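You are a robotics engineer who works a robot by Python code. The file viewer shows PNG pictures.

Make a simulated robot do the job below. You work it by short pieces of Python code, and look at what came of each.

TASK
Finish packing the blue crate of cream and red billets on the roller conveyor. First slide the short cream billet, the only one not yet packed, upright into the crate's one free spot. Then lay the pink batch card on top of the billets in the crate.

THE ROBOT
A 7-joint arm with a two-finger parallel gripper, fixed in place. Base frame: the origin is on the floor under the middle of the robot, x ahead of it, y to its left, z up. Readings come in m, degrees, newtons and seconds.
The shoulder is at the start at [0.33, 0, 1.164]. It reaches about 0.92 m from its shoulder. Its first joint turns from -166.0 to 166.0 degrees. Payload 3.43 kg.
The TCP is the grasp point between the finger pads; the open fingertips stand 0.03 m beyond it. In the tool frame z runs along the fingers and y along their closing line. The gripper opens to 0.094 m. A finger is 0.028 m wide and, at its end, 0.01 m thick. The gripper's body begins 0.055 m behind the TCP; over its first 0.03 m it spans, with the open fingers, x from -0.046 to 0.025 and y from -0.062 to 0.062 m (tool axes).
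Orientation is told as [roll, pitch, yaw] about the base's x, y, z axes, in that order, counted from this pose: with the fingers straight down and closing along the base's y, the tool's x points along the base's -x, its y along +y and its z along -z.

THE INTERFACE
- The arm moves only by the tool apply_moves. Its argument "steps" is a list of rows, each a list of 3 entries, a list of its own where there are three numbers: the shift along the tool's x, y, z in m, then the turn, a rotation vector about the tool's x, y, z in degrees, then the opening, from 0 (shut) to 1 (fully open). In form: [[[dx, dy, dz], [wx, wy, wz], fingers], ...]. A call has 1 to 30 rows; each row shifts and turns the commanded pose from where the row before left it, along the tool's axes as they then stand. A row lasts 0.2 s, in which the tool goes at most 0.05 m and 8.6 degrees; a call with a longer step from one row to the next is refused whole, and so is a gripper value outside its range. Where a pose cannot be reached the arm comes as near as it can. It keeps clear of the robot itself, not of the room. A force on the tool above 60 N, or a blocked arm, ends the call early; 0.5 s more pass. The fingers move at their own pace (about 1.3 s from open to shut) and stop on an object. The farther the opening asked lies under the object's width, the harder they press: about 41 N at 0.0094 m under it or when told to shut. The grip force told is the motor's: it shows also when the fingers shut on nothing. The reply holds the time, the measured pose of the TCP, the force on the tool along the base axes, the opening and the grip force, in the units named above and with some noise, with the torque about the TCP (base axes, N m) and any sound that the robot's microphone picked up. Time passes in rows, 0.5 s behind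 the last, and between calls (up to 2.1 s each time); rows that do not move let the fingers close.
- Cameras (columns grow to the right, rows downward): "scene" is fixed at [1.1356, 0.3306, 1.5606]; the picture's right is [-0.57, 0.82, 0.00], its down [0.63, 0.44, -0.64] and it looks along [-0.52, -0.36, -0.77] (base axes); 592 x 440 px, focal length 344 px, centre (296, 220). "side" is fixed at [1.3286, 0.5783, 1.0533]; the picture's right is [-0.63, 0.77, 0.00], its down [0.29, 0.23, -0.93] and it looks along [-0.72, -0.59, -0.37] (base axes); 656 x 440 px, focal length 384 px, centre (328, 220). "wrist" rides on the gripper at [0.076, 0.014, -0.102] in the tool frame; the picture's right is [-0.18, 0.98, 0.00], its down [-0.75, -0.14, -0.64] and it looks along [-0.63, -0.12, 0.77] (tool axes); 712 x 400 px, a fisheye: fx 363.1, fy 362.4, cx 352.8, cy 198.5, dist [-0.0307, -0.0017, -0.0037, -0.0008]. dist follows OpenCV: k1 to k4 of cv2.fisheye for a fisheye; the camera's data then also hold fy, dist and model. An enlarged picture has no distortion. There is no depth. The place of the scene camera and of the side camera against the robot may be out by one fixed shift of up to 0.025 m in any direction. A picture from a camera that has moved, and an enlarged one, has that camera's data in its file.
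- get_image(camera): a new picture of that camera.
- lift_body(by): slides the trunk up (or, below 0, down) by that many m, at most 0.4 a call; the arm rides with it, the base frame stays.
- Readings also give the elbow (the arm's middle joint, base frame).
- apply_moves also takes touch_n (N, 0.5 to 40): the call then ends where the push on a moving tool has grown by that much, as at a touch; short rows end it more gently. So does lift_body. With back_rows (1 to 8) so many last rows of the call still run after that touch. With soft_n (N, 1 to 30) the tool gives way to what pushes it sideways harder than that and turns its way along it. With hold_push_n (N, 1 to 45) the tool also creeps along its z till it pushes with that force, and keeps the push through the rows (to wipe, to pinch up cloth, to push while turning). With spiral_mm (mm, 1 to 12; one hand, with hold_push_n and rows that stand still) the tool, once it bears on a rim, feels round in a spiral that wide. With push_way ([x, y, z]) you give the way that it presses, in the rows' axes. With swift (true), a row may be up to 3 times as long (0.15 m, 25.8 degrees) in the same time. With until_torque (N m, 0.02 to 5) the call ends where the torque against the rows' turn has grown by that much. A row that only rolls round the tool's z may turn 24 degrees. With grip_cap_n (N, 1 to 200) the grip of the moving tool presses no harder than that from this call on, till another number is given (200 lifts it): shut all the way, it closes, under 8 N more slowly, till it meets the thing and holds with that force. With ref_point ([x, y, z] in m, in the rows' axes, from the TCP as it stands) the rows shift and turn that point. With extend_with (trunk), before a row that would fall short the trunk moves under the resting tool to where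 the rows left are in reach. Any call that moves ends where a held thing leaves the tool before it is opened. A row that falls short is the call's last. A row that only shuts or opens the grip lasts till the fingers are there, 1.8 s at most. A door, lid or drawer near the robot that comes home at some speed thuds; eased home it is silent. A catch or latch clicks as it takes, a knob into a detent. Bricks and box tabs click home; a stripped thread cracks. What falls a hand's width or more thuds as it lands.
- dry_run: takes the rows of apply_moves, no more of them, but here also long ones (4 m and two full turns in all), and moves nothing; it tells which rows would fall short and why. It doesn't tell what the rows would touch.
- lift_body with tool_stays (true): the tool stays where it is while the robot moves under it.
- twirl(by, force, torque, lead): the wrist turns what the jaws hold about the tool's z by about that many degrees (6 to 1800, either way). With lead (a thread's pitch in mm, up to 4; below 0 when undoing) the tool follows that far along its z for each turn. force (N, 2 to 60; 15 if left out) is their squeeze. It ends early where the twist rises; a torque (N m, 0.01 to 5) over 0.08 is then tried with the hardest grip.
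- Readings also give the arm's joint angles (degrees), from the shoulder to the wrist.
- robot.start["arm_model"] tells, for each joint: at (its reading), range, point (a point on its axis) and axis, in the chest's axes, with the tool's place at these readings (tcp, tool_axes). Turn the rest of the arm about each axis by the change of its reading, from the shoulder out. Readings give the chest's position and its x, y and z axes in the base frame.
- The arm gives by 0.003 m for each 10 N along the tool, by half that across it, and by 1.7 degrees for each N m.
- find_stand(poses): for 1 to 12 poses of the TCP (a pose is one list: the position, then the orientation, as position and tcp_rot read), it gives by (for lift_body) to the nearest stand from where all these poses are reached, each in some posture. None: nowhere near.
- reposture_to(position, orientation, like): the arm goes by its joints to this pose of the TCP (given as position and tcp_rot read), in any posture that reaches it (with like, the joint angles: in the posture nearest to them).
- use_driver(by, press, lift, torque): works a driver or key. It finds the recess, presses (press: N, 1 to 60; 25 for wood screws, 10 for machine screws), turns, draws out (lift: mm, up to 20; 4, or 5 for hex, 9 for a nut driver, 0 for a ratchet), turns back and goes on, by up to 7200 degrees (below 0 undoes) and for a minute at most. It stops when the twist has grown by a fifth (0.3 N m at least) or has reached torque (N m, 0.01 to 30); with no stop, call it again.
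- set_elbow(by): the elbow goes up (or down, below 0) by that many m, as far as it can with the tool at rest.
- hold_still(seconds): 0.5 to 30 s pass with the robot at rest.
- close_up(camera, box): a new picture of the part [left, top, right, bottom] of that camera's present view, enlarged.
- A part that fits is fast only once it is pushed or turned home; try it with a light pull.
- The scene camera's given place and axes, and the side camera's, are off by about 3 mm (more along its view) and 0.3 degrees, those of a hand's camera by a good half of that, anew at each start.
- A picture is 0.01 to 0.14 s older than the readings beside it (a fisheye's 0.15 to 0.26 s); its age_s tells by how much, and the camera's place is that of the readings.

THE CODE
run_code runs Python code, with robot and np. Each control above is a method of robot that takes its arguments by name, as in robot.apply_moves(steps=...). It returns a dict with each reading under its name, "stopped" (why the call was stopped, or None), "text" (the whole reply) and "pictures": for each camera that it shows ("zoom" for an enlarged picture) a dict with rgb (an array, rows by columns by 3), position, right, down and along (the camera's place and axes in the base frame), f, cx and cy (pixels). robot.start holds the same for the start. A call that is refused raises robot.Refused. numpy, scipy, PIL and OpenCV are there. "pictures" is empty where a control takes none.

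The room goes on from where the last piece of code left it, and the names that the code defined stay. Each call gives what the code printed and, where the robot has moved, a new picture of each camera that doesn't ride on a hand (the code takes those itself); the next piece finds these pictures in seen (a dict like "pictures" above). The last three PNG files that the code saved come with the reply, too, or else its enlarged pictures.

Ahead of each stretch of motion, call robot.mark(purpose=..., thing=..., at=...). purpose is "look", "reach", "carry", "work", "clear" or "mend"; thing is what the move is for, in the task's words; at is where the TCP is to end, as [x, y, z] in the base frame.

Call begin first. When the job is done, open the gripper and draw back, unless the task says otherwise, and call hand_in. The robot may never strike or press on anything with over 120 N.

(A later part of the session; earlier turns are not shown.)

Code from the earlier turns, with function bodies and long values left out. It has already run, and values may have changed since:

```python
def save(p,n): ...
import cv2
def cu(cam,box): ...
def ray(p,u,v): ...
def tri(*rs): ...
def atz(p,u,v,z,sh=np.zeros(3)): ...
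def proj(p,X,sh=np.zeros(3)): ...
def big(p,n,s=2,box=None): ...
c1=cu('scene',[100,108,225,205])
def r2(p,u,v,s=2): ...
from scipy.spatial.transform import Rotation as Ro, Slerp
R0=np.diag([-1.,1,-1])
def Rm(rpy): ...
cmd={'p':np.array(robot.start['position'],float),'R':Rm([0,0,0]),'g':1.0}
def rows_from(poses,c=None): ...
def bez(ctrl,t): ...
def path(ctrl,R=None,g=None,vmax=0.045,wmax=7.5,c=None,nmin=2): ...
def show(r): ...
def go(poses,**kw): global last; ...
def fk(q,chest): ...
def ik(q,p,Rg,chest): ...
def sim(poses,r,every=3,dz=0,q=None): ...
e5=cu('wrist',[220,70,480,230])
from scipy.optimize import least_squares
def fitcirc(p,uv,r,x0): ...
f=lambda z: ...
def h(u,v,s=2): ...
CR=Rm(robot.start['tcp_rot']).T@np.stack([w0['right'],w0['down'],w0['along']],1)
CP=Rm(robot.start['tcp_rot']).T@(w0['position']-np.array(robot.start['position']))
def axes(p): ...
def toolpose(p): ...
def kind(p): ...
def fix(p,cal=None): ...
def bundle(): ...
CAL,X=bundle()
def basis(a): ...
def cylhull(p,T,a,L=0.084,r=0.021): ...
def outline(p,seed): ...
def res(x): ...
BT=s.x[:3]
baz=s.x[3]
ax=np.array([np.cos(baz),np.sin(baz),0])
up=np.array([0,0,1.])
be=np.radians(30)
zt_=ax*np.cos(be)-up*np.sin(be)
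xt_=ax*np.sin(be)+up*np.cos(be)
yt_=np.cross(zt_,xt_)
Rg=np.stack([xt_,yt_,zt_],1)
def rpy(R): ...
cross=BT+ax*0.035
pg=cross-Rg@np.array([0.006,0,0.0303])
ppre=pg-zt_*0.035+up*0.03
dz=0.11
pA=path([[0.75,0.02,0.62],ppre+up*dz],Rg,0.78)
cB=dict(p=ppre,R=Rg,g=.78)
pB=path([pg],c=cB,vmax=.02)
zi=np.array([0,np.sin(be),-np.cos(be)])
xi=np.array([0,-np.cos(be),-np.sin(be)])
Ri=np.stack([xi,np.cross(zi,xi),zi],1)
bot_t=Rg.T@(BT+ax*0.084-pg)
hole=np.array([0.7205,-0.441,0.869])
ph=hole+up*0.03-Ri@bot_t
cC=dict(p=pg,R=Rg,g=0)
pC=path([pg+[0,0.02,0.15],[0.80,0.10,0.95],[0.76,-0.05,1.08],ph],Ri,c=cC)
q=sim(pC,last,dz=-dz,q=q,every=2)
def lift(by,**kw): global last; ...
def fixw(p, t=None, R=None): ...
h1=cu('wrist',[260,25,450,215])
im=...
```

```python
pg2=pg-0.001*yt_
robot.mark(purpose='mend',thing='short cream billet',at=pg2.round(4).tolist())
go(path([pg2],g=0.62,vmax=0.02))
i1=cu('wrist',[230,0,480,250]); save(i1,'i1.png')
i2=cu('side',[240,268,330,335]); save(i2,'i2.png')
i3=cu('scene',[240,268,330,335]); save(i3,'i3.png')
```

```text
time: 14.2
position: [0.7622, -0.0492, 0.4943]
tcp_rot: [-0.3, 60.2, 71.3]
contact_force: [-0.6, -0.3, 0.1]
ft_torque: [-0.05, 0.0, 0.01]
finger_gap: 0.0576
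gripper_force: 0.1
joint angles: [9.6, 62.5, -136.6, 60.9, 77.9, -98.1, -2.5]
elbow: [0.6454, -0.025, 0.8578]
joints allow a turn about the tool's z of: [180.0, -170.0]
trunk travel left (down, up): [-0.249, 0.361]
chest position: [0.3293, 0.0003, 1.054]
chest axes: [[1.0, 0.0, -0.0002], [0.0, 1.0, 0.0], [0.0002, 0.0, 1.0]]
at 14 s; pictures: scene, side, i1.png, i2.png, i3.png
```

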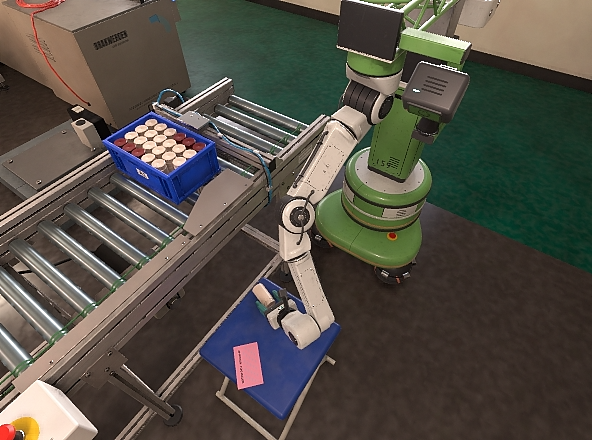

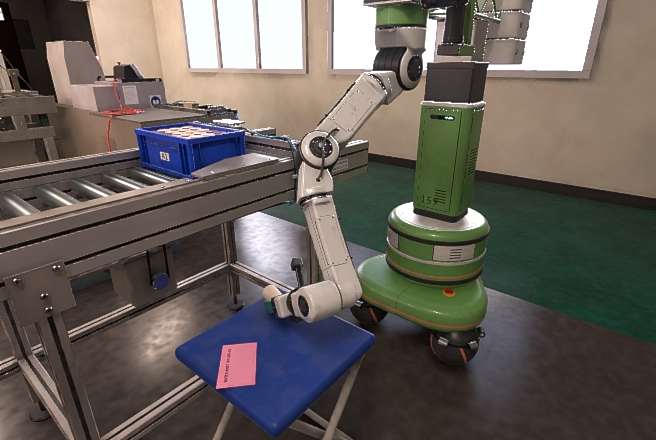

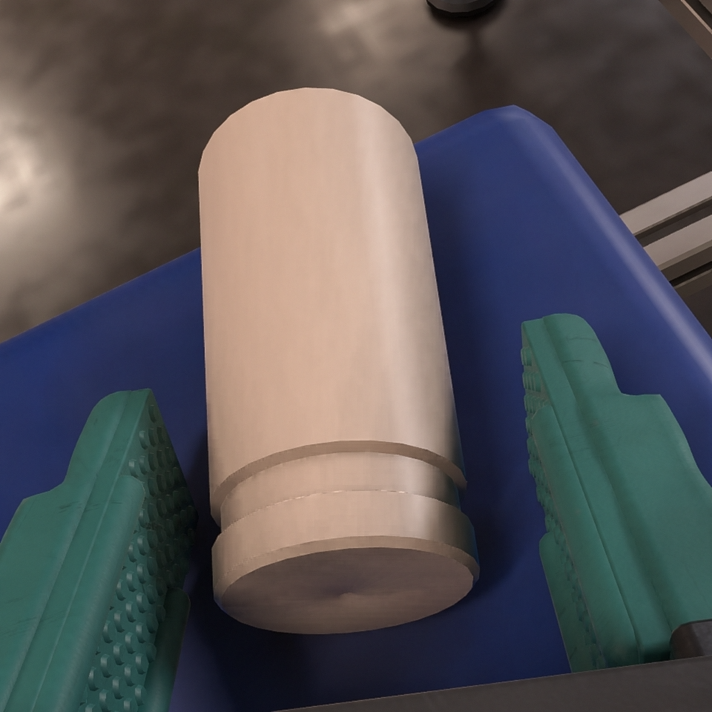

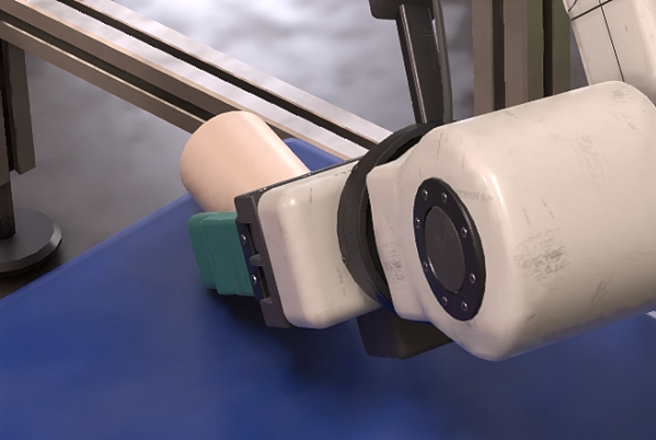

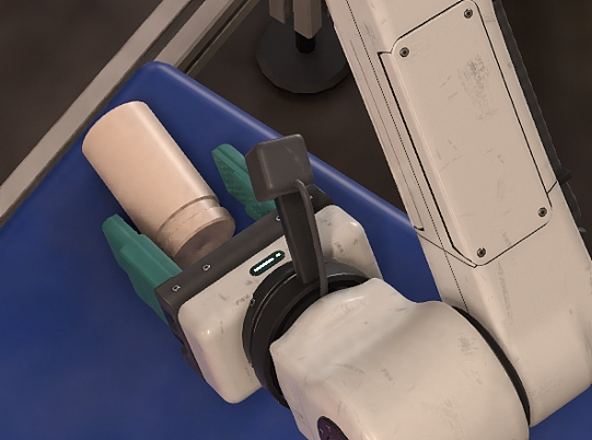

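```python
robot.mark(purpose='mend',thing='short cream billet',at=pg2.round(4).tolist())
go([(cmd['p'],cmd['R'],0.34)],grip_cap_n=14)
j1=cu('wrist',[230,0,480,250]); save(j1,'j1.png')
j3=cu('scene',[240,268,330,335]); save(j3,'j3.png')
r_grip=last
```

```text
time: 15.6
position: [0.7624, -0.0487, 0.4947]
tcp_rot: [-0.1, 60.2, 70.9]
contact_force: [-0.3, 0.0, 1.6]
mean force: [-0.21, -0.1, 0.63]
ft_torque: [0.02, 0.04, -0.01]
finger_gap: 0.0453
gripper_force: 11.4
joint angles: [9.4, 62.4, -136.3, 60.3, 78.2, -98.3, -2.6]
elbow: [0.646, -0.0245, 0.8584]
joints allow a turn about the tool's z of: [180.0, -170.0]
trunk travel left (down, up): [-0.249, 0.361]
chest position: [0.3293, 0.0003, 1.054]
chest axes: [[1.0, 0.0, -0.0002], [0.0, 1.0, 0.0], [0.0002, 0.0, 1.0]]
at 16 s; pictures: scene, side, j1.png, j3.png
```

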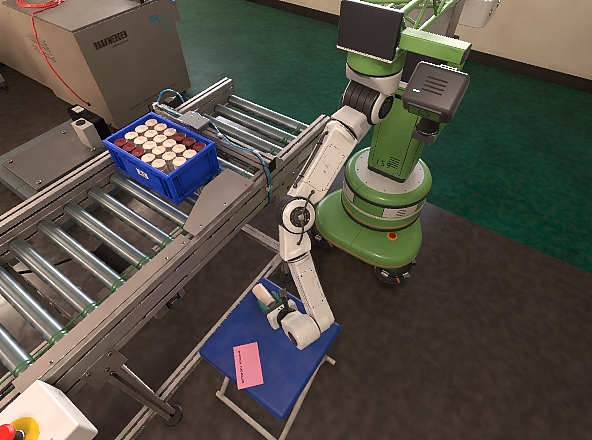

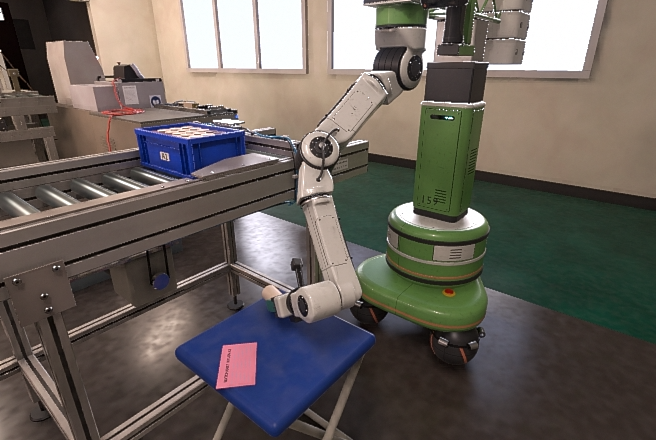

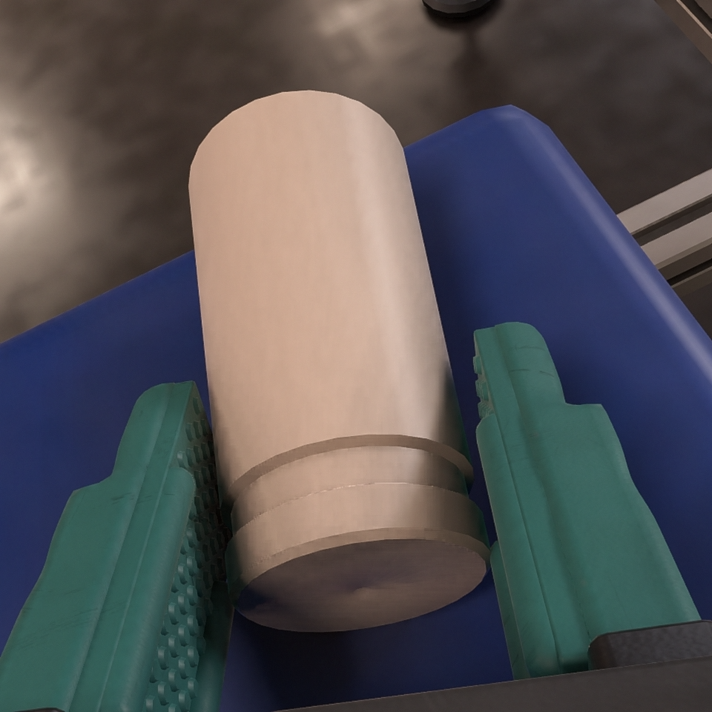

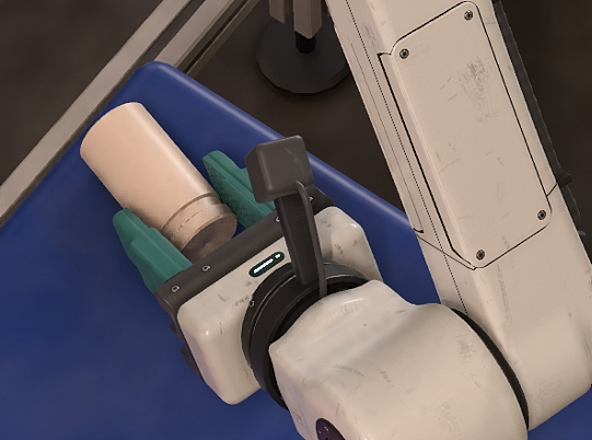

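```python
def toolcam(p): return fixw(p,np.zeros(3),np.eye(3))
def edge_pts(p,H,skip=None,n=90,w=12):
    im=cv2.GaussianBlur(p['rgb'].astype(np.float32),(0,0),0.8)
    from scipy.ndimage import map_coordinates
    H=H[:,0].astype(float);H=np.vstack([H,H[:1]]);S=np.r_[0,np.cumsum(np.linalg.norm(np.diff(H,axis=0),axis=1))];out=[]
    f=lambda s:np.array([np.interp(s%S[-1],S,H[:,0]),np.interp(s%S[-1],S,H[:,1])])
    for s in np.linspace(0,S[-1],n,endpoint=False):
        c=f(s)
        if skip and skip(c): continue
        t=f(s+2)-f(s-2);t/=np.linalg.norm(t);nn=np.array([t[1],-t[0]])
        if nn@(c-H.mean(0))<0: nn=-nn
        ds=np.arange(-w,w+.01,.25);Q=c+ds[:,None]*nn
        v=map_coordinates(im[...,0],[Q[:,1],Q[:,0]],order=1,mode='nearest');g=-np.gradient(v);k=np.argmax(g)
        if g[k]>2: out.append(Q[k])
    return np.array(out)
def adir(x): return np.array([np.sin(x[0])*np.cos(x[1]),np.sin(x[1]),np.cos(x[0])*np.cos(x[1])])
def hd(H,Q):
    H=H[:,0].astype(float);E=np.roll(H,-1,0)-H;L=np.linalg.norm(E,axis=1);k=L>1e-2;H,E,L=H[k],E[k],L[k];N=np.stack([E[:,1],-E[:,0]],1)/L[:,None]
    N*=np.sign(((H-H.mean(0))*N).sum(1))[:,None]
    return ((Q[:,None]-H[None])*N[None]).sum(2).max(1)
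def fitcyl(p,Q,x0,ctr=None):
    def res(x):
        r=hd(cylhull(p,x[:3],adir(x[3:])),Q)
        if ctr is not None: r=np.r_[r,proj(p,x[:3])[0]-ctr]
        return r
    sc=np.array([.001]*3+[.02]*2)
    s=least_squares(lambda y:res(x0+(y-1)*sc),np.ones(5),diff_step=.02,loss='soft_l1');x=x0+(s.x-1)*sc
    return x,np.median(np.abs(s.fun))
x0=np.r_[Rg.T@(BT-pg2),np.radians(30),0];print(x0)
Qi=np.array([(199,172),(203,330),(210,500),(305,88),(330,88),(250,101),(380,106),(417,152),(440,300),(466,480),(479,570),(213,590),(330,634),(250,623),(440,610)],float)
Qj=np.array([(189,178),(200,320),(214,470),(312,91),(285,93),(235,111),(365,104),(405,152),(435,300),(472,468),(489,562),(228,592),(320,631),(260,622),(440,611)],float)
for p,Q in((i1,Qi),(j1,Qj)):
    tc=toolcam(p);x,e=fitcyl(tc,Q,x0)
    Q=edge_pts(p,cylhull(tc,x[:3],adir(x[3:])),w=4);x,e=fitcyl(tc,Q,x);print(x[:3],np.degrees(x[3:]),e,len(Q))
xh=x
k1=cu('wrist',[270,130,350,230]); save(k1,'k1.png')
k2=cu('wrist',[370,120,450,220]); save(k2,'k2.png')
# rib start in tool frame from earlier picture (near side x=+0.014)
for uv in [(206,487),(235,490),(256,520),(1198,322),(1165,355)]:
    o,d=ray(toolcam(e5),uv[0]/2,uv[1]/2+150);print(uv,o+d*(0.0135-o[0])/d[0])
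```

```text
[-0.0115  0.001  -0.      0.5236  0.    ]
[-0.0125 -0.0022 -0.0001] [31.1083  0.4567] 0.5708404942545041 82
[-0.0128  0.      0.0009] [31.048  -2.6001] 0.626419831098536 71
(206, 487) [ 0.0135 -0.0351  0.0041]
(235, 490) [ 0.0135 -0.0327  0.0031]
(256, 520) [ 0.0135 -0.0302 -0.0013]
(1198, 322) [0.0135 0.0347 0.0042]
(1165, 355) [0.0135 0.0319 0.0007]
at 16 s; pictures: k1.png, k2.png
```

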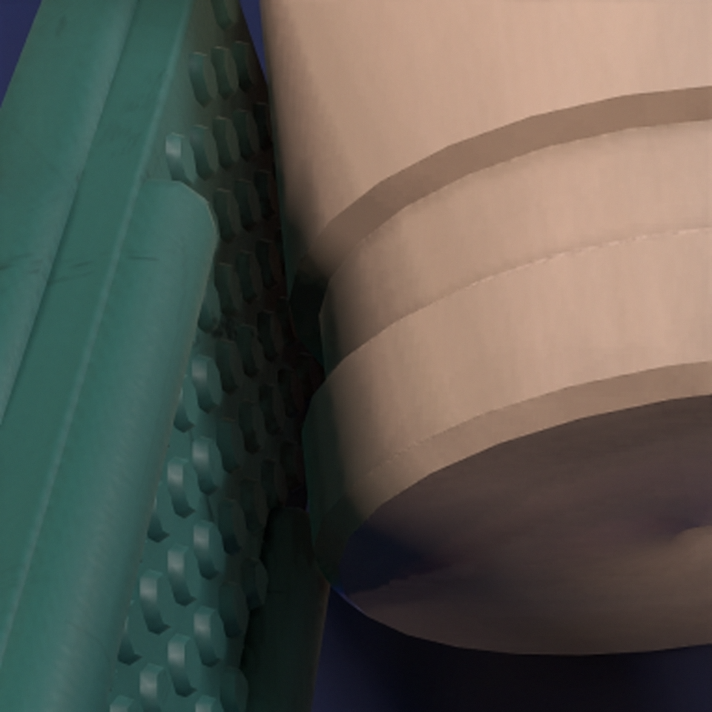

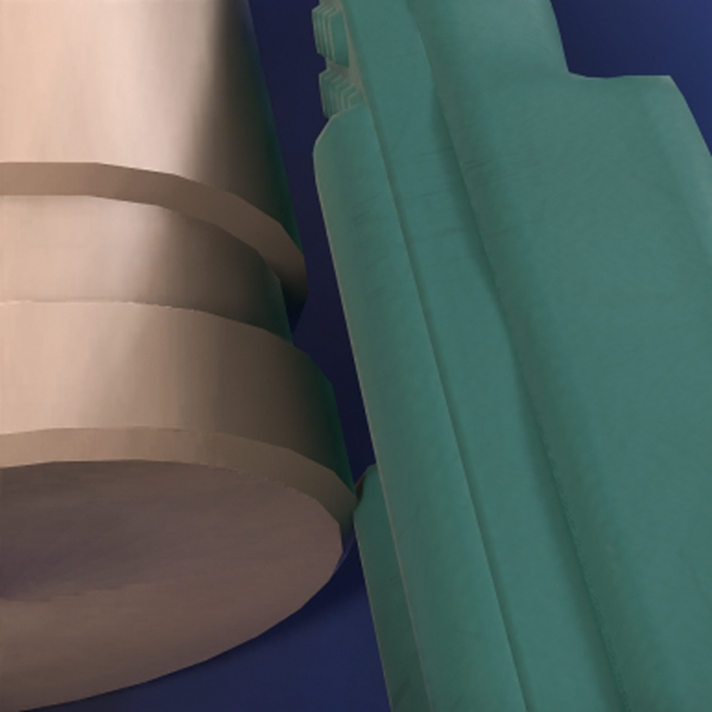

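```python
pg3=pg2-0.007*ax
robot.mark(purpose='mend',thing='short cream billet',at=pg3.round(4).tolist())
go([(pg2,Rg,0.55),(pg3,Rg,0.55),(pg3,Rg,0.55),(pg3,Rg,0.34)],grip_cap_n=14)
j1=cu('wrist',[230,0,480,250]); save(j1,'j1.png')
j3=cu('scene',[240,268,330,335]); save(j3,'j3.png')
r_grip=last
```

```text
time: 18.2
position: [0.765, -0.0418, 0.4958]
tcp_rot: [0.0, 60.3, 71.0]
contact_force: [1.2, 1.1, 2.1]
mean force: [0.08, 0.07, 0.31]
ft_torque: [0.02, -0.02, 0.0]
finger_gap: 0.0412
gripper_force: 12.4
joint angles: [8.2, 61.9, -135.5, 58.8, 78.4, -98.6, -3.2]
elbow: [0.6447, -0.0156, 0.8567]
joints allow a turn about the tool's z of: [180.0, -170.0]
trunk travel left (down, up): [-0.249, 0.361]
chest position: [0.3293, 0.0004, 1.054]
chest axes: [[1.0, 0.0, -0.0002], [0.0, 1.0, -0.0001], [0.0002, 0.0001, 1.0]]
at 18 s; pictures: scene, side, j1.png, j3.png
```

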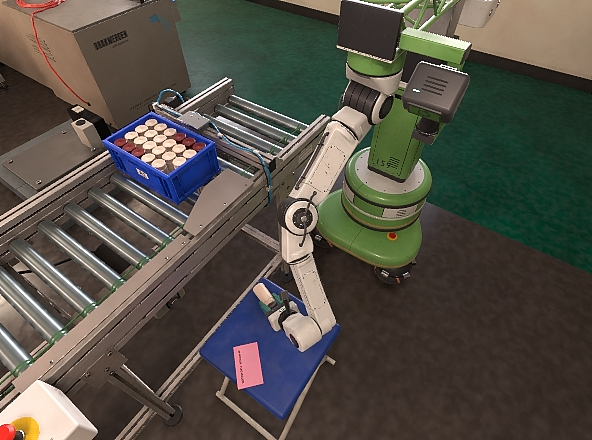

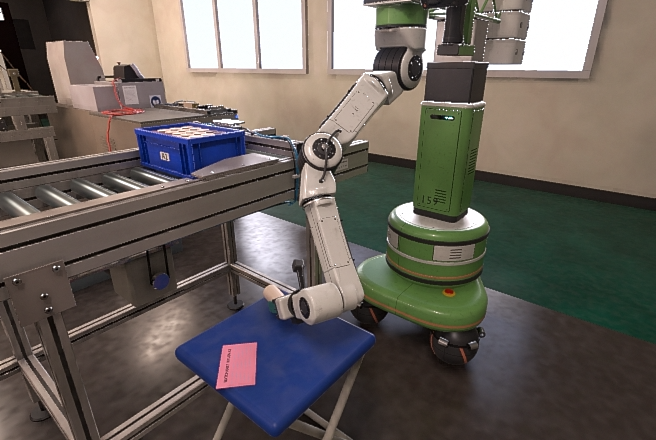

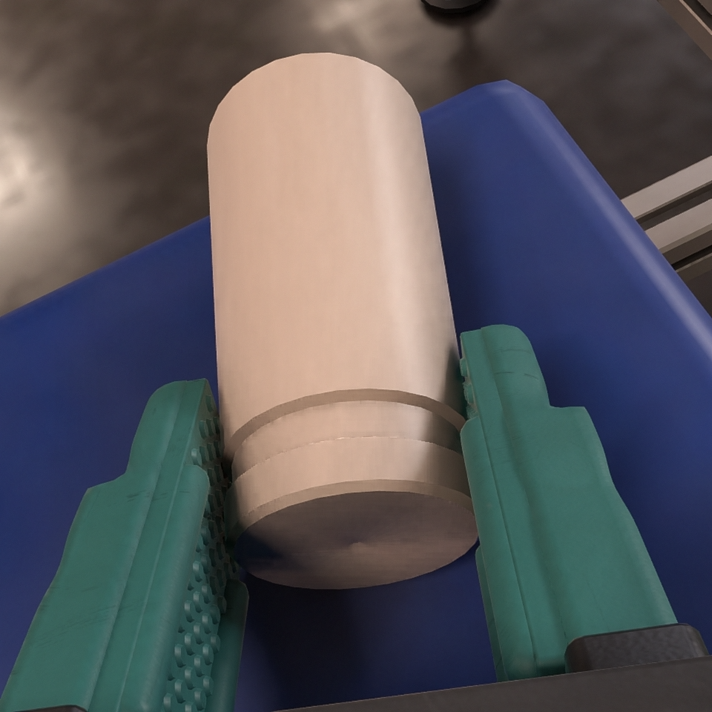

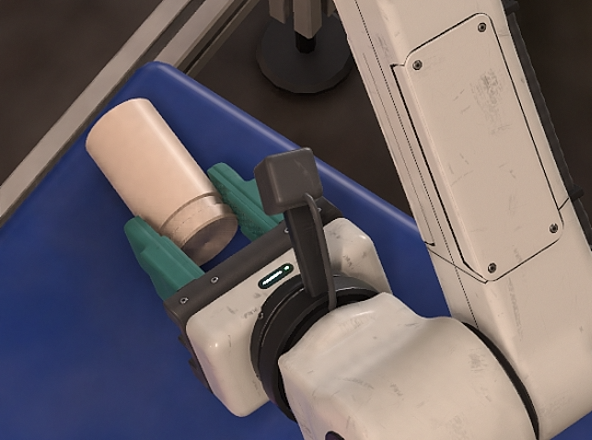

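```python
def refit(p,x,w=12,skip=None):
    tc=toolcam(p)
    for ww in (w,5,3):
        Q=edge_pts(p,cylhull(tc,x[:3],adir(x[3:])),w=ww,skip=skip);x,e=fitcyl(tc,Q,x)
    print('held',x[:3],np.degrees(x[3:]),round(e,2),len(Q),'foot',x[:3]+.084*adir(x[3:]));return x
xh=refit(j1,np.r_[-0.0093,0,0.006,np.radians(31),0])
robot.mark(purpose='carry',thing='short cream billet',at=[0.72,-0.451,0.905])
go(path([pg3+[0,0,0.04]],vmax=0.015))
j2=cu('wrist',[230,0,480,250]); save(j2,'j2.png')
xh2=refit(j2,xh)
for yaw in (90,70,55,45):
    Ri=Rm([0,-30,yaw]);ph=hole+up*0.04-Ri@(xh2[:3]+.084*adir(xh2[3:]))
    pC=path([cmd['p']+[0,0.01,0.15],[0.79,0.06,0.95],[0.76,-0.05,1.08],ph],Ri);print(yaw,len(pC));q=sim(pC,last,every=30)
    pD=path([ph-up*.095],c=dict(p=ph,R=Ri,g=.34));sim(pD,last,every=30,q=q)
    print(robot.dry_run(steps=rows_from(pC+pD))['text'])
```

```text
held [-0.0089 -0.      0.0075] [31.1427  0.1687] 0.59 69 foot [0.0345 0.0002 0.0794]
time: 19.4
position: [0.7661, -0.0431, 0.5361]
tcp_rot: [-0.1, 60.0, 71.3]
contact_force: [0.1, -0.2, -1.7]
ft_torque: [0.05, -0.07, -0.02]
finger_gap: 0.0407
gripper_force: 11.8
joint angles: [13.2, 67.6, -134.3, 70.8, 78.4, -102.6, 0.8]
elbow: [0.6593, -0.0489, 0.8851]
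joints allow a turn about the tool's z of: [170.0, -170.0]
trunk travel left (down, up): [-0.249, 0.361]
chest position: [0.3294, 0.0003, 1.054]
chest axes: [[1.0, 0.0, -0.0003], [0.0, 1.0, 0.0], [0.0003, 0.0, 1.0]]
held [-0.009  -0.0001  0.0076] [31.1998  0.183 ] 0.55 66 foot [0.0346 0.0002 0.0795]
90 21
[ 0.7656 -0.0407  0.5511] [  15.   70. -134.   75.   79. -103.    2.] elbow [ 0.6638 -0.0612  0.9017] 0.0
[ 0.7207 -0.4508  0.9951] [  76.   97.  -75.   54.  118. -115. -100.] elbow [ 0.4526 -0.3468  1.1122] 0.0022
[ 0.7207 -0.4508  0.9793] [  77.   96.  -76.   55.  117. -114. -100.] elbow [ 0.4492 -0.3494  1.1033] 0.0
[ 0.7207 -0.4508  0.9001] [  78.   90.  -79.   60.  114. -108. -102.] elbow [ 0.4396 -0.3559  1.0592] 0.0
every row is in reach
70 21
[ 0.7656 -0.0407  0.5511] [  15.   70. -134.   75.   79. -103.    2.] elbow [ 0.6638 -0.0612  0.9016] 0.0
[ 0.7173 -0.4503  0.9951] [  83.   90.  -63.   68.  112. -110.  -75.] elbow [ 0.4083 -0.3636  1.0733] 0.0
[ 0.7173 -0.4503  0.9793] [  83.   89.  -64.   69.  111. -109.  -75.] elbow [ 0.4055 -0.3646  1.0635] 0.0
[ 0.7173 -0.4503  0.9001] [  85.   82.  -68.   72.  106. -104.  -78.] elbow [ 0.3964 -0.3646  1.017 ] 0.0
every row is in reach
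55 21
[ 0.7656 -0.0407  0.551 ] [  15.   70. -133.   75.   79. -103.    2.] elbow [ 0.6637 -0.0611  0.9014] 0.0
[ 0.7151 -0.4491  0.9951] [  88.   88.  -63.   77.  110. -103.  -59.] elbow [ 0.3751 -0.3697  1.0597] 0.0
[ 0.7151 -0.4491  0.9793] [  88.   87.  -63.   78.  109. -102.  -59.] elbow [ 0.3726 -0.3701  1.0499] 0.0
[ 0.7151 -0.4491  0.9001] [ 90.  80. -68.  81. 104. -97. -62.] elbow [ 0.3637 -0.3675  1.0031] 0.0
every row is in reach
45 21
[ 0.7656 -0.0407  0.551 ] [  15.   70. -133.   75.   79. -103.    2.] elbow [ 0.6637 -0.061   0.9013] 0.0
[ 0.7137 -0.4481  0.9951] [ 91.  87. -62.  83. 108. -98. -48.] elbow [ 0.3553 -0.3717  1.0517] 0.0
[ 0.7137 -0.4481  0.9793] [ 92.  85. -63.  84. 107. -97. -48.] elbow [ 0.3528 -0.3717  1.0419] 0.0
[ 0.7137 -0.4481  0.9001] [ 93.  79. -68.  87. 101. -92. -51.] elbow [ 0.344  -0.3675  0.9948] 0.0
every row is in reach
at 19 s; pictures: scene, side, j2.png
```

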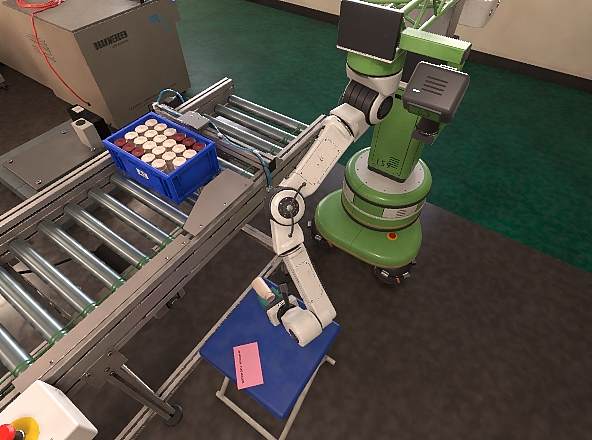

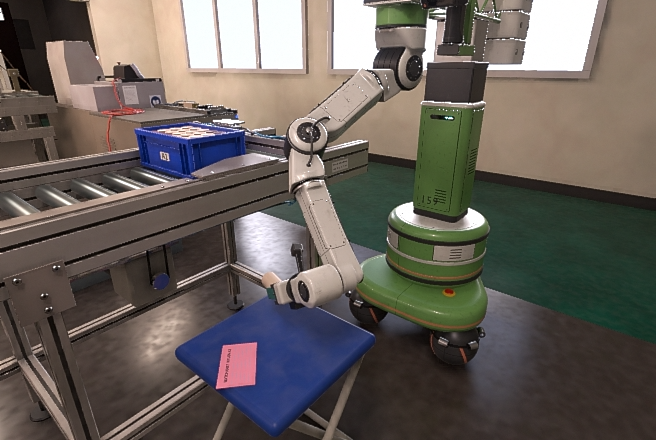

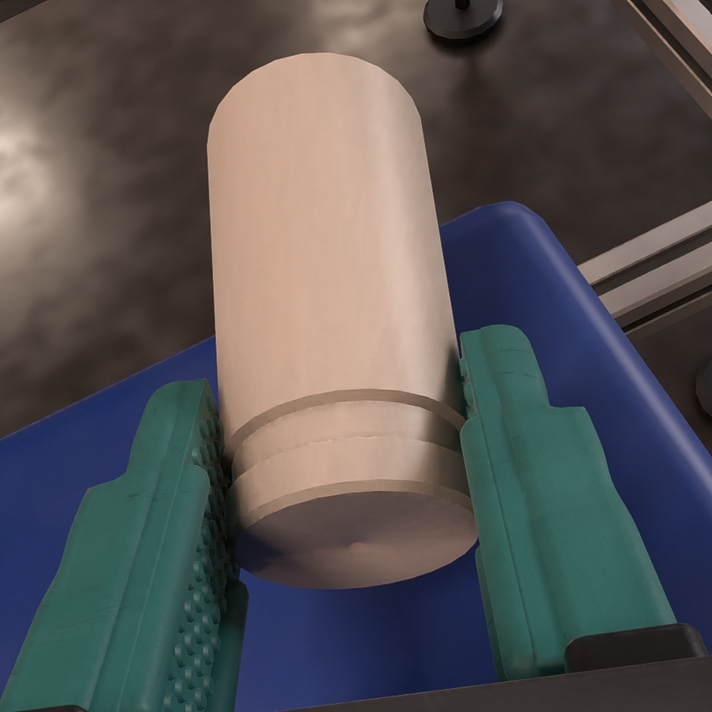

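```python
Ri=Rm([0,-30.6,70]);foot=xh2[:3]+.084*adir(xh2[3:]);ph=hole+up*0.022-Ri@foot
pC=path([cmd['p']+[0,0.01,0.15],[0.79,0.06,0.97],[0.76,-0.10,1.10],ph+[0,0.03,0.08],ph],Ri,vmax=0.04)
for p,R,g in pC[8::2]: print(p,p+R@foot,p+R@CP)
print(len(pC),robot.dry_run(steps=rows_from(pC))['text'])
ok=all((p+R@foot)[2]>0.885 for p,R,g in pC if (p+R@foot)[1]<-0.16)
print(ok)
if ok:
    robot.mark(purpose='carry',thing='short cream billet',at=(ph-up*0.07).round(4).tolist())
    go(pC)
    w4=robot.get_image(camera='wrist')['pictures']['wrist']; big(w4,'w4.png')
    m1=cu('scene',[112,120,211,194]); big(m1,'m1.png')
    m2=cu('side',[134,85,244,159]); big(m2,'m2.png')
```

```text
[ 0.7706 -0.031   0.8406] [ 0.7486 -0.0942  0.7855] [ 0.7481 -0.0467  0.9667]
[ 0.7677 -0.0572  0.9121] [ 0.7485 -0.1123  0.848 ] [ 0.7393 -0.0897  1.0338]
[ 0.7616 -0.1042  0.9716] [ 0.7456 -0.15    0.8999] [ 0.7275 -0.1527  1.0863]
[ 0.7529 -0.1682  1.012 ] [ 0.7403 -0.2039  0.934 ] [ 0.7134 -0.2316  1.1173]
[ 0.7429 -0.2411  1.0322] [ 0.7341 -0.2658  0.9496] [ 0.6985 -0.3179  1.126 ]
[ 0.7327 -0.3167  1.0348] [ 0.7279 -0.33    0.9493] [ 0.6841 -0.4053  1.1152]
[ 0.7232 -0.391   1.0203] [ 0.7225 -0.3926  0.9336] [ 0.671  -0.4894  1.0855]
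[ 0.7174 -0.4447  0.9879] [ 0.7201 -0.4365  0.9017] [ 0.6627 -0.5496  1.0395]
24 every row is in reach
True
time: 24.7
position: [0.7162, -0.4512, 0.9769]
tcp_rot: [0.1, -30.4, 70.1]
contact_force: [0.2, -0.4, -1.3]
ft_torque: [-0.04, 0.02, -0.01]
finger_gap: 0.0407
gripper_force: 11.4
joint angles: [84.6, 93.5, -72.3, 67.4, 117.8, -104.0, -78.7]
elbow: [0.4001, -0.3669, 1.0873]
joints allow a turn about the tool's z of: [270.0, -90.0]
trunk travel left (down, up): [-0.249, 0.361]
chest position: [0.3309, 0.0001, 1.0553]
chest axes: [[1.0, 0.0, -0.0002], [0.0, 1.0, 0.0001], [0.0002, -0.0001, 1.0]]
at 25 s; pictures: scene, side, w4.png, m1.png, m2.png
```

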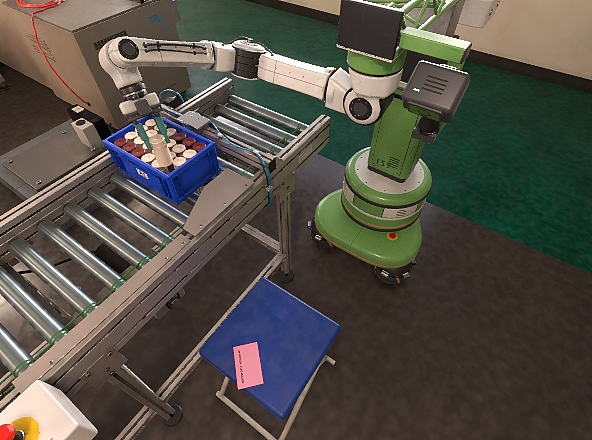

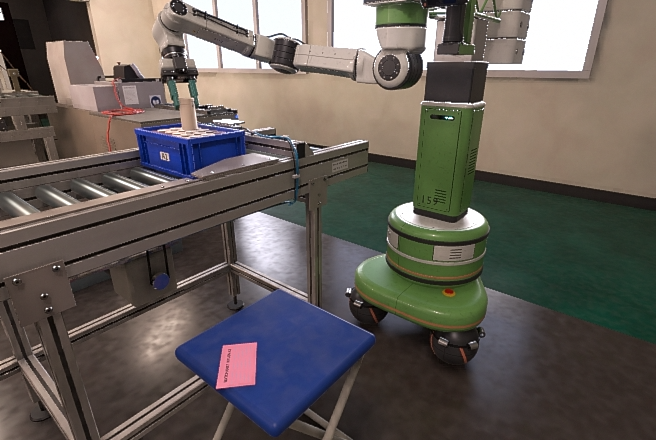

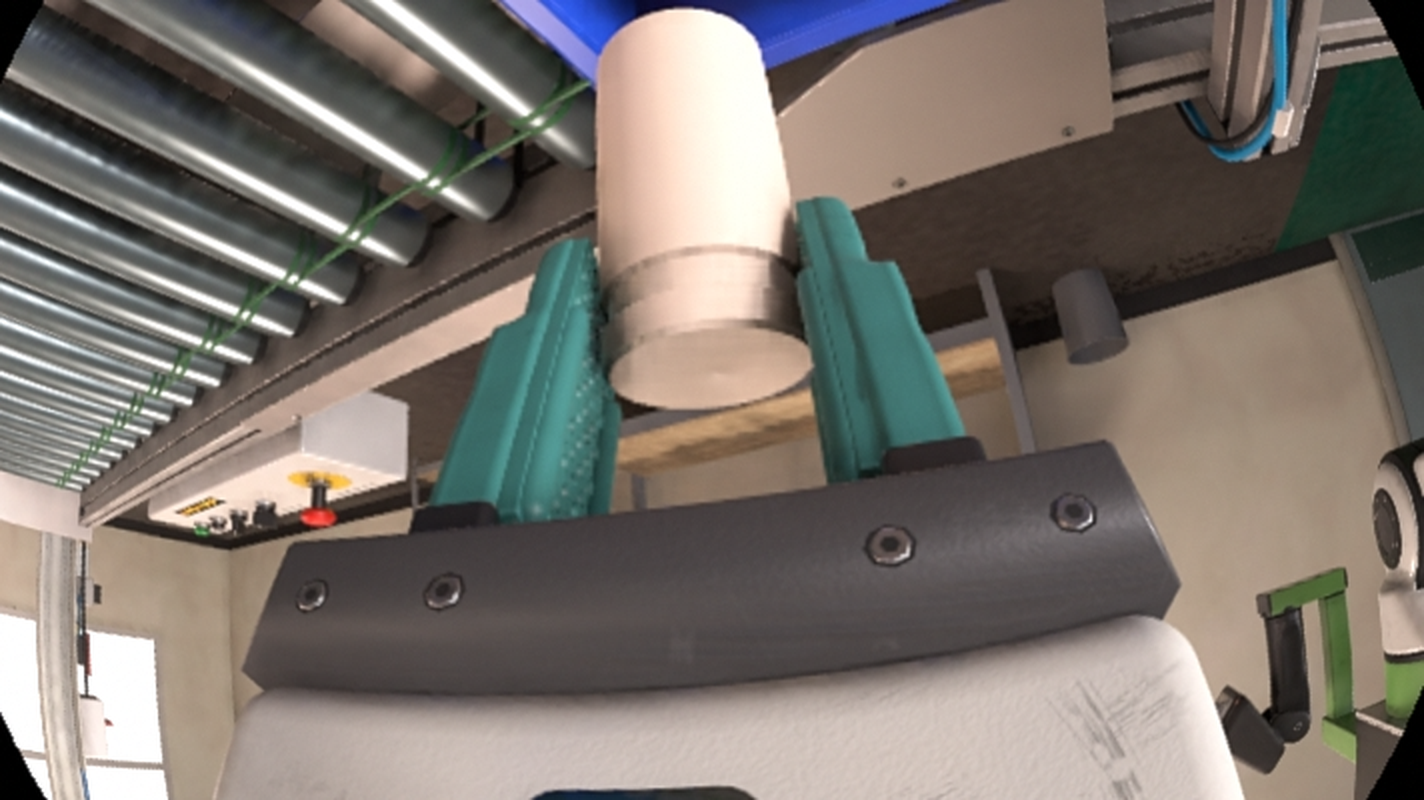

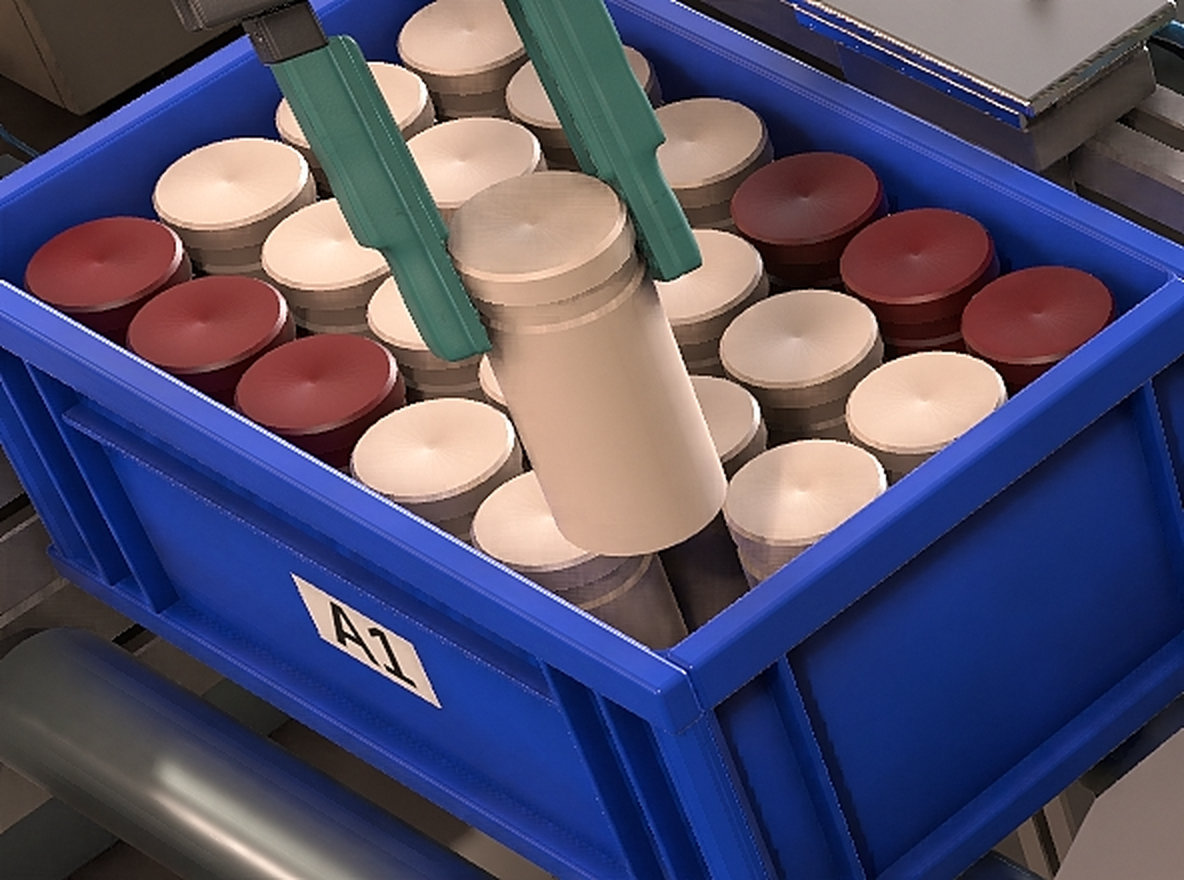

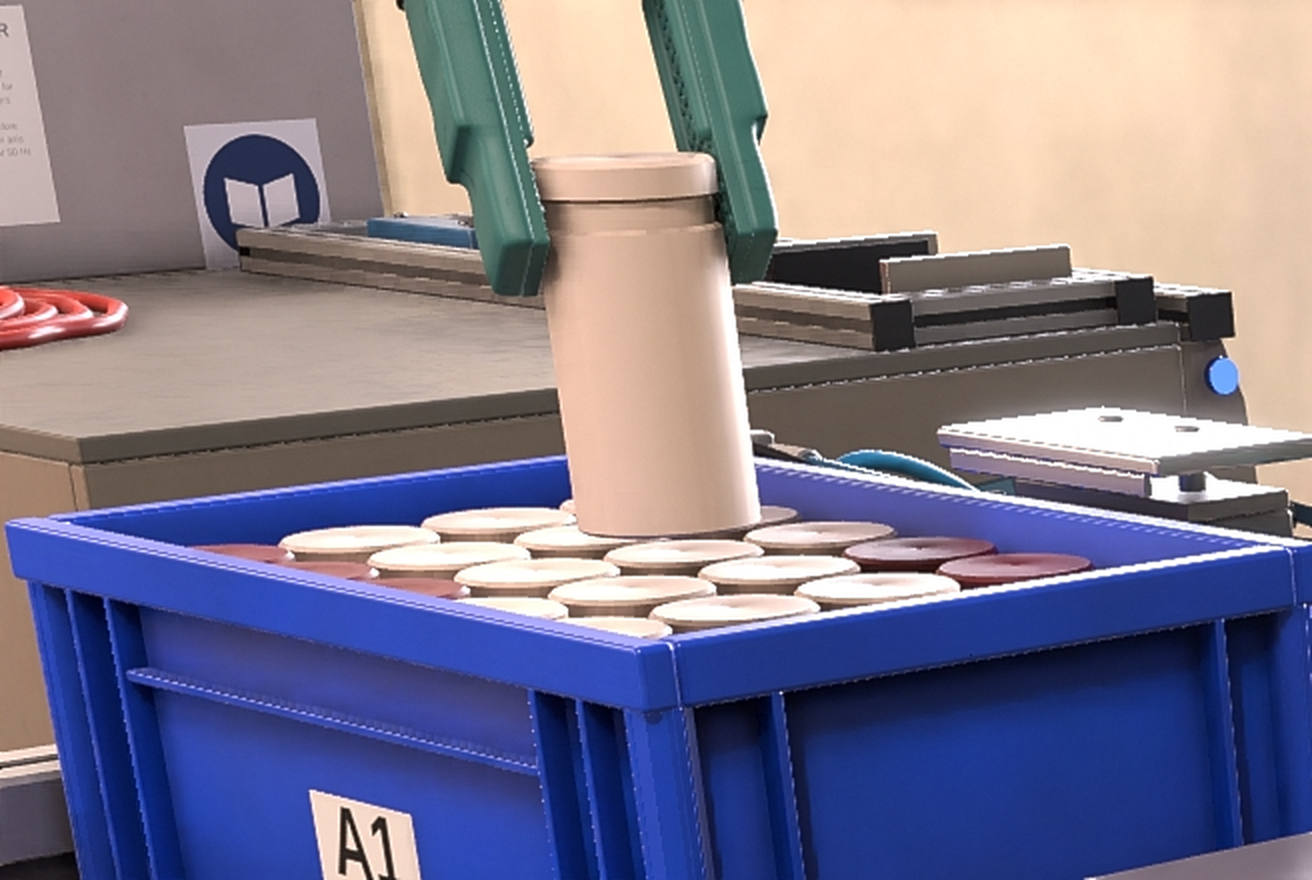

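```python
M1,M2=fix(m1),fix(m2)
Q1=np.array([h(*q) for q in [(550,170),(500,183),(600,182),(466,206),(505,400),(530,461),(553,517),(672,335),(695,400),(720,470),(625,556),(585,548),(680,544),(712,520)]])
Q2=np.array([h(*q) for q in [(620,152),(680,151),(570,155),(551,330),(563,420),(575,510),(736,310),(746,400),(758,500),(620,537),(670,538),(720,535)]])
def wdir(x): v=np.array([x[0],x[1],-1]);return v/np.linalg.norm(v)
def fitw(O,x0):
    sc=np.array([.001]*3+[.02]*2)
    res=lambda x:np.concatenate([hd(cylhull(p,x[:3],wdir(x[3:])),Q) for p,Q in O])
    s=least_squares(lambda y:res(x0+(y-1)*sc),np.ones(5),diff_step=.02,loss='soft_l1');return x0+(s.x-1)*sc,s.fun
Rt=Rm(last['tcp_rot']);pt=np.array(last['position'])
print('by hand: top',pt+Rt@xh2[:3],'foot',pt+Rt@foot,Rt@adir(xh2[3:]))
xw,e=fitw([(M1,Q1),(M2,Q2)],np.r_[pt+Rt@xh2[:3],0,0]);print(xw,'foot',xw[:3]+.084*wdir(xw[3:]),e.round(1))
nb={'25':((804,490),(733,608)),'15':((925,400),(877,586)),'05':((1038,313),(1014,568)),'04':((917,254),(921,551)),'14':((799,338),(778,569)),'03':((806,196),(819,535)),'20':((230,184),(359,540))}
NB={}
for k,(a,b) in nb.items(): NB[k],e=tri(ray(M1,*h(*a)),ray(M2,*h(*b)));print(k,NB[k],e[0])
zt=np.mean([NB[k][2] for k in ('25','15','14')])
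for k,a in {'25':(804,490),'33':(433,449),'32':(314,383),'31':(205,323)}.items(): print(k,atz(M1,*h(*a),zt))
print('34',atz(fix(c1),*h(555,503),zt),'24',atz(fix(c1),*h(650,435),zt))
cn,e=tri(ray(M1,*h(686,671)),ray(M2,*h(672,643)));print('seam outer',cn,e)
zr=cn[2]
print('x wall inner',[atz(M1,*h(*a),zr) for a in [(640,643),(460,541),(240,417),(20,290)]])
print('y wall inner',[atz(M1,*h(*a),zr) for a in [(672,648),(760,583),(888,486),(1007,396),(1168,277)]])
n1=cu('wrist',[235,0,495,130]); save(n1,'n1.png')
big(m1,'m1b.png',s=5,box=(220,190,470,380))
j4=cu('wrist',[230,0,480,250]);xh3=refit(j4,xh2)
```

```text
by hand: top [ 0.7202 -0.4403  0.9749] foot [ 0.7194 -0.4413  0.8909] [-0.0092 -0.0115 -0.9999]
[ 0.7224 -0.4369  0.9744 -0.0047 -0.0062] foot [ 0.7221 -0.4374  0.8904] [ 1.7  0.7 -0.3 -0.4 -0.5 -0.6 -0.8 -1.  -1.2 -1.2  0.2 -0.9  1.   0.7
  0.1  0.8 -0.3 -0.4 -0.3 -0.2 -0.2 -0.6 -0.6 -0.3  0.1  0.8]
25 [ 0.6911 -0.4399  0.867 ] 0.012898676958591584
15 [ 0.6486 -0.4406  0.8673] 0.013485736382651829
05 [ 0.6052 -0.4432  0.8666] 0.013684252737249424
04 [ 0.604  -0.4884  0.866 ] 0.01208050386882035
14 [ 0.648  -0.4873  0.8665] 0.012213618285029737
03 [ 0.604  -0.5333  0.8658] 0.013032388668920477
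20 [ 0.676  -0.672   0.8585] 5.884721177448006e-05
25 [ 0.6802 -0.4329  0.8669]
33 [ 0.7241 -0.5242  0.8669]
32 [ 0.7244 -0.5713  0.8669]
31 [ 0.7248 -0.6156  0.8669]
34 [ 0.7238 -0.4775  0.8669] 24 [ 0.6816 -0.4782  0.8669]
seam outer [ 0.7455 -0.4039  0.8692] [0.00015761761896670006, 0.00015761761896657635]
x wall inner [array([ 0.745 , -0.4209,  0.8692]), array([ 0.7452, -0.4875,  0.8692]), array([ 0.7458, -0.5731,  0.8692]), array([ 0.7455, -0.6651,  0.8692])]
y wall inner [array([ 0.7417, -0.413 ,  0.8692]), array([ 0.7127, -0.4131,  0.8692]), array([ 0.6683, -0.414 ,  0.8692]), array([ 0.6252, -0.4148,  0.8692]), array([ 0.5647, -0.4151,  0.8692])]
held [-0.0082  0.0002  0.007 ] [30.5197  0.0572] 0.67 72 foot [0.0344 0.0002 0.0793]
at 25 s; pictures: n1.png, m1b.png
```

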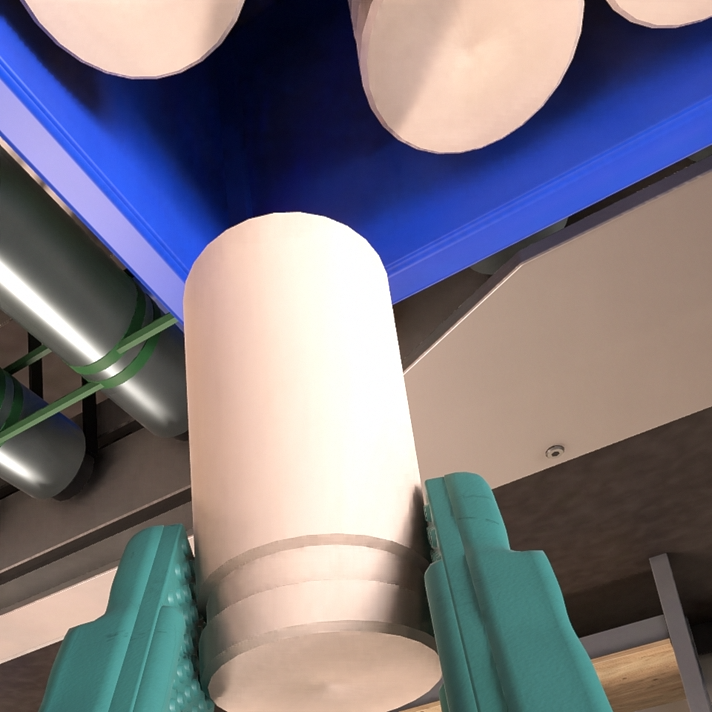

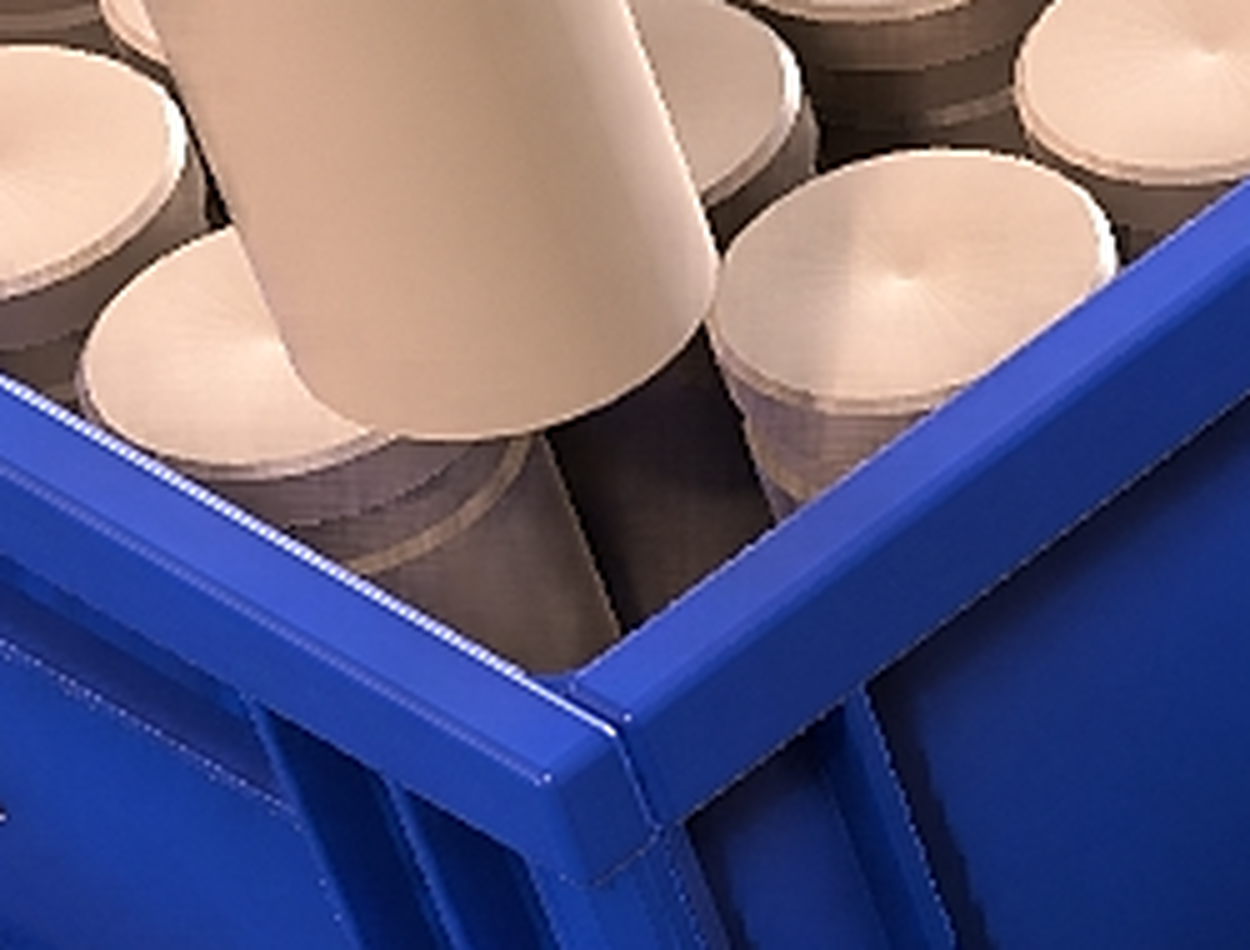

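```python
nb={'04':((917,254),(1014,568)),'14':((799,338),(877,586)),'03':((806,196),(921,551)),'20':((230,184),(359,540))}
for k,(a,b) in nb.items(): NB[k],e=tri(ray(M1,*h(*a)),ray(M2,*h(*b)));print(k,NB[k],e[0])
print('24',tri(ray(fix(c1),*h(650,435)),ray(M2,*h(733,608))))
zt=0.8595
print('fixed: 25',atz(M1,*h(804,490),zt),'34',atz(fix(c1),*h(555,503),zt),'24',atz(fix(c1),*h(650,435),zt))
N1=fixw(n1)
o25=[(366,40),(365,75),(374,112),(395,137),(420,150),(447,153),(480,148),(515,132),(548,101),(572,62),(582,20)]
o34=[(25,5),(45,34),(72,58),(105,74),(140,79),(175,74),(205,58),(232,25),(242,2)]
o25=o25[3:]
print('wrist free z: 25',fitcirc(N1,o25,.021,[.677,-.44,.858]),'34',fitcirc(N1,o34,.021,[.72,-.486,.858]))
for z in (0.857,0.8585,0.860):
    for o,x in((o25,[.677,-.44]),(o34,[.72,-.486])):
        s=least_squares(lambda x:[np.linalg.norm(atz(N1,u,v,z)[:2]-x)-.021 for u,v in o],x,x_scale=.001);print(z,s.x,np.abs(s.fun).max())
    print('  ctr25',atz(N1,472,48,z+.0012),' xwall',atz(N1,2,62,z+.011),atz(N1,180,282,z+.011),'ywall outer',atz(N1,396,303,z+.011),atz(N1,710,147,z+.011))
print('foot',pt+Rt@(xh3[:3]+.084*adir(xh3[3:])),Rt@adir(xh3[3:]),'cmd',cmd['p'],toolpose(n1)[0])
```

```text
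04 [ 0.5886 -0.49    0.859 ] 0.000291589757044795
14 [ 0.633  -0.4884  0.8598] 7.766268150929246e-05
03 [ 0.5876 -0.5344  0.859 ] 0.00014244980331182936
20 [ 0.676  -0.672   0.8585] 5.884721177448006e-05
24 (array([ 0.677 , -0.4866,  0.8598]), [0.00021464286076172524, 0.00021464286076171377])
fixed: 25 [ 0.6753 -0.441   0.8595] 34 [ 0.7194 -0.4861  0.8595] 24 [ 0.6766 -0.4868  0.8595]
wrist free z: 25 (array([ 0.6731, -0.4435,  0.8568]), np.float64(0.00022058029202450327)) 34 (array([ 0.7191, -0.4886,  0.854 ]), np.float64(0.00024087256787991979))
0.857 [ 0.6731 -0.4436] 0.00021933092149557104
0.857 [ 0.7178 -0.4902] 0.0004239935225716848
  ctr25 [ 0.6729 -0.4441  0.8582]  xwall [ 0.7431 -0.4931  0.868 ] [ 0.7461 -0.44    0.868 ] ywall outer [ 0.7072 -0.4062  0.868 ] [ 0.6363 -0.4057  0.868 ]
0.8585 [ 0.673  -0.4448] 0.0002953041552394113
0.8585 [ 0.7172 -0.491 ] 0.0005111753738378938
  ctr25 [ 0.6729 -0.4451  0.8597]  xwall [ 0.7424 -0.4938  0.8695] [ 0.7453 -0.4412  0.8695] ywall outer [ 0.7067 -0.4076  0.8695] [ 0.6366 -0.4071  0.8695]
0.86 [ 0.6729 -0.4461] 0.00039220408783704683
0.86 [ 0.7166 -0.4918] 0.0005962309808737291
  ctr25 [ 0.6728 -0.4461  0.8612]  xwall [ 0.7416 -0.4944  0.871 ] [ 0.7445 -0.4423  0.871 ] ywall outer [ 0.7063 -0.409   0.871 ] [ 0.6368 -0.4085  0.871 ]
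foot [ 0.7194 -0.4412  0.8911] [-0.0031 -0.0011 -1.    ] cmd [ 0.717  -0.4511  0.977 ] [ 0.7179 -0.4514  0.9777]
at 25 s; pictures: none, as the robot has not moved
```

```python
p1=cmd['p']+[-0.002,-0.0025,-0.012];pe=np.r_[p1[:2],0.9052]
robot.mark(purpose='carry',thing='short cream billet',at=pe.round(4).tolist())
poses=[(cmd['p']+[-0.0015,-0.002,-0.006],Ri,.34),(p1,Ri,.34)]+[(p1+(pe-p1)*s,Ri,.34) for s in np.linspace(0,1,13)[1:]]
go(poses,touch_n=3)
m3=cu('scene',[112,120,211,194]); big(m3,'m3.png')
m4=cu('side',[134,95,244,169]); big(m4,'m4.png')
n2=cu('wrist',[225,0,505,200]); save(n2,'n2.png')
```

```text
time: 28.0
position: [0.7147, -0.4542, 0.9038]
tcp_rot: [0.2, -30.3, 70.1]
contact_force: [0.1, 0.3, -1.0]
ft_torque: [0.0, 0.03, -0.02]
finger_gap: 0.0407
gripper_force: 11.3
joint angles: [86.2, 87.3, -75.5, 70.8, 113.3, -99.4, -80.7]
elbow: [0.39, -0.3688, 1.0473]
joints allow a turn about the tool's z of: [280.0, -90.0]
trunk travel left (down, up): [-0.249, 0.361]
chest position: [0.3309, 0.0002, 1.0556]
chest axes: [[1.0, 0.0, -0.0002], [0.0, 1.0, 0.0001], [0.0002, -0.0001, 1.0]]
at 28 s; pictures: scene, side, m3.png, m4.png, n2.png
```

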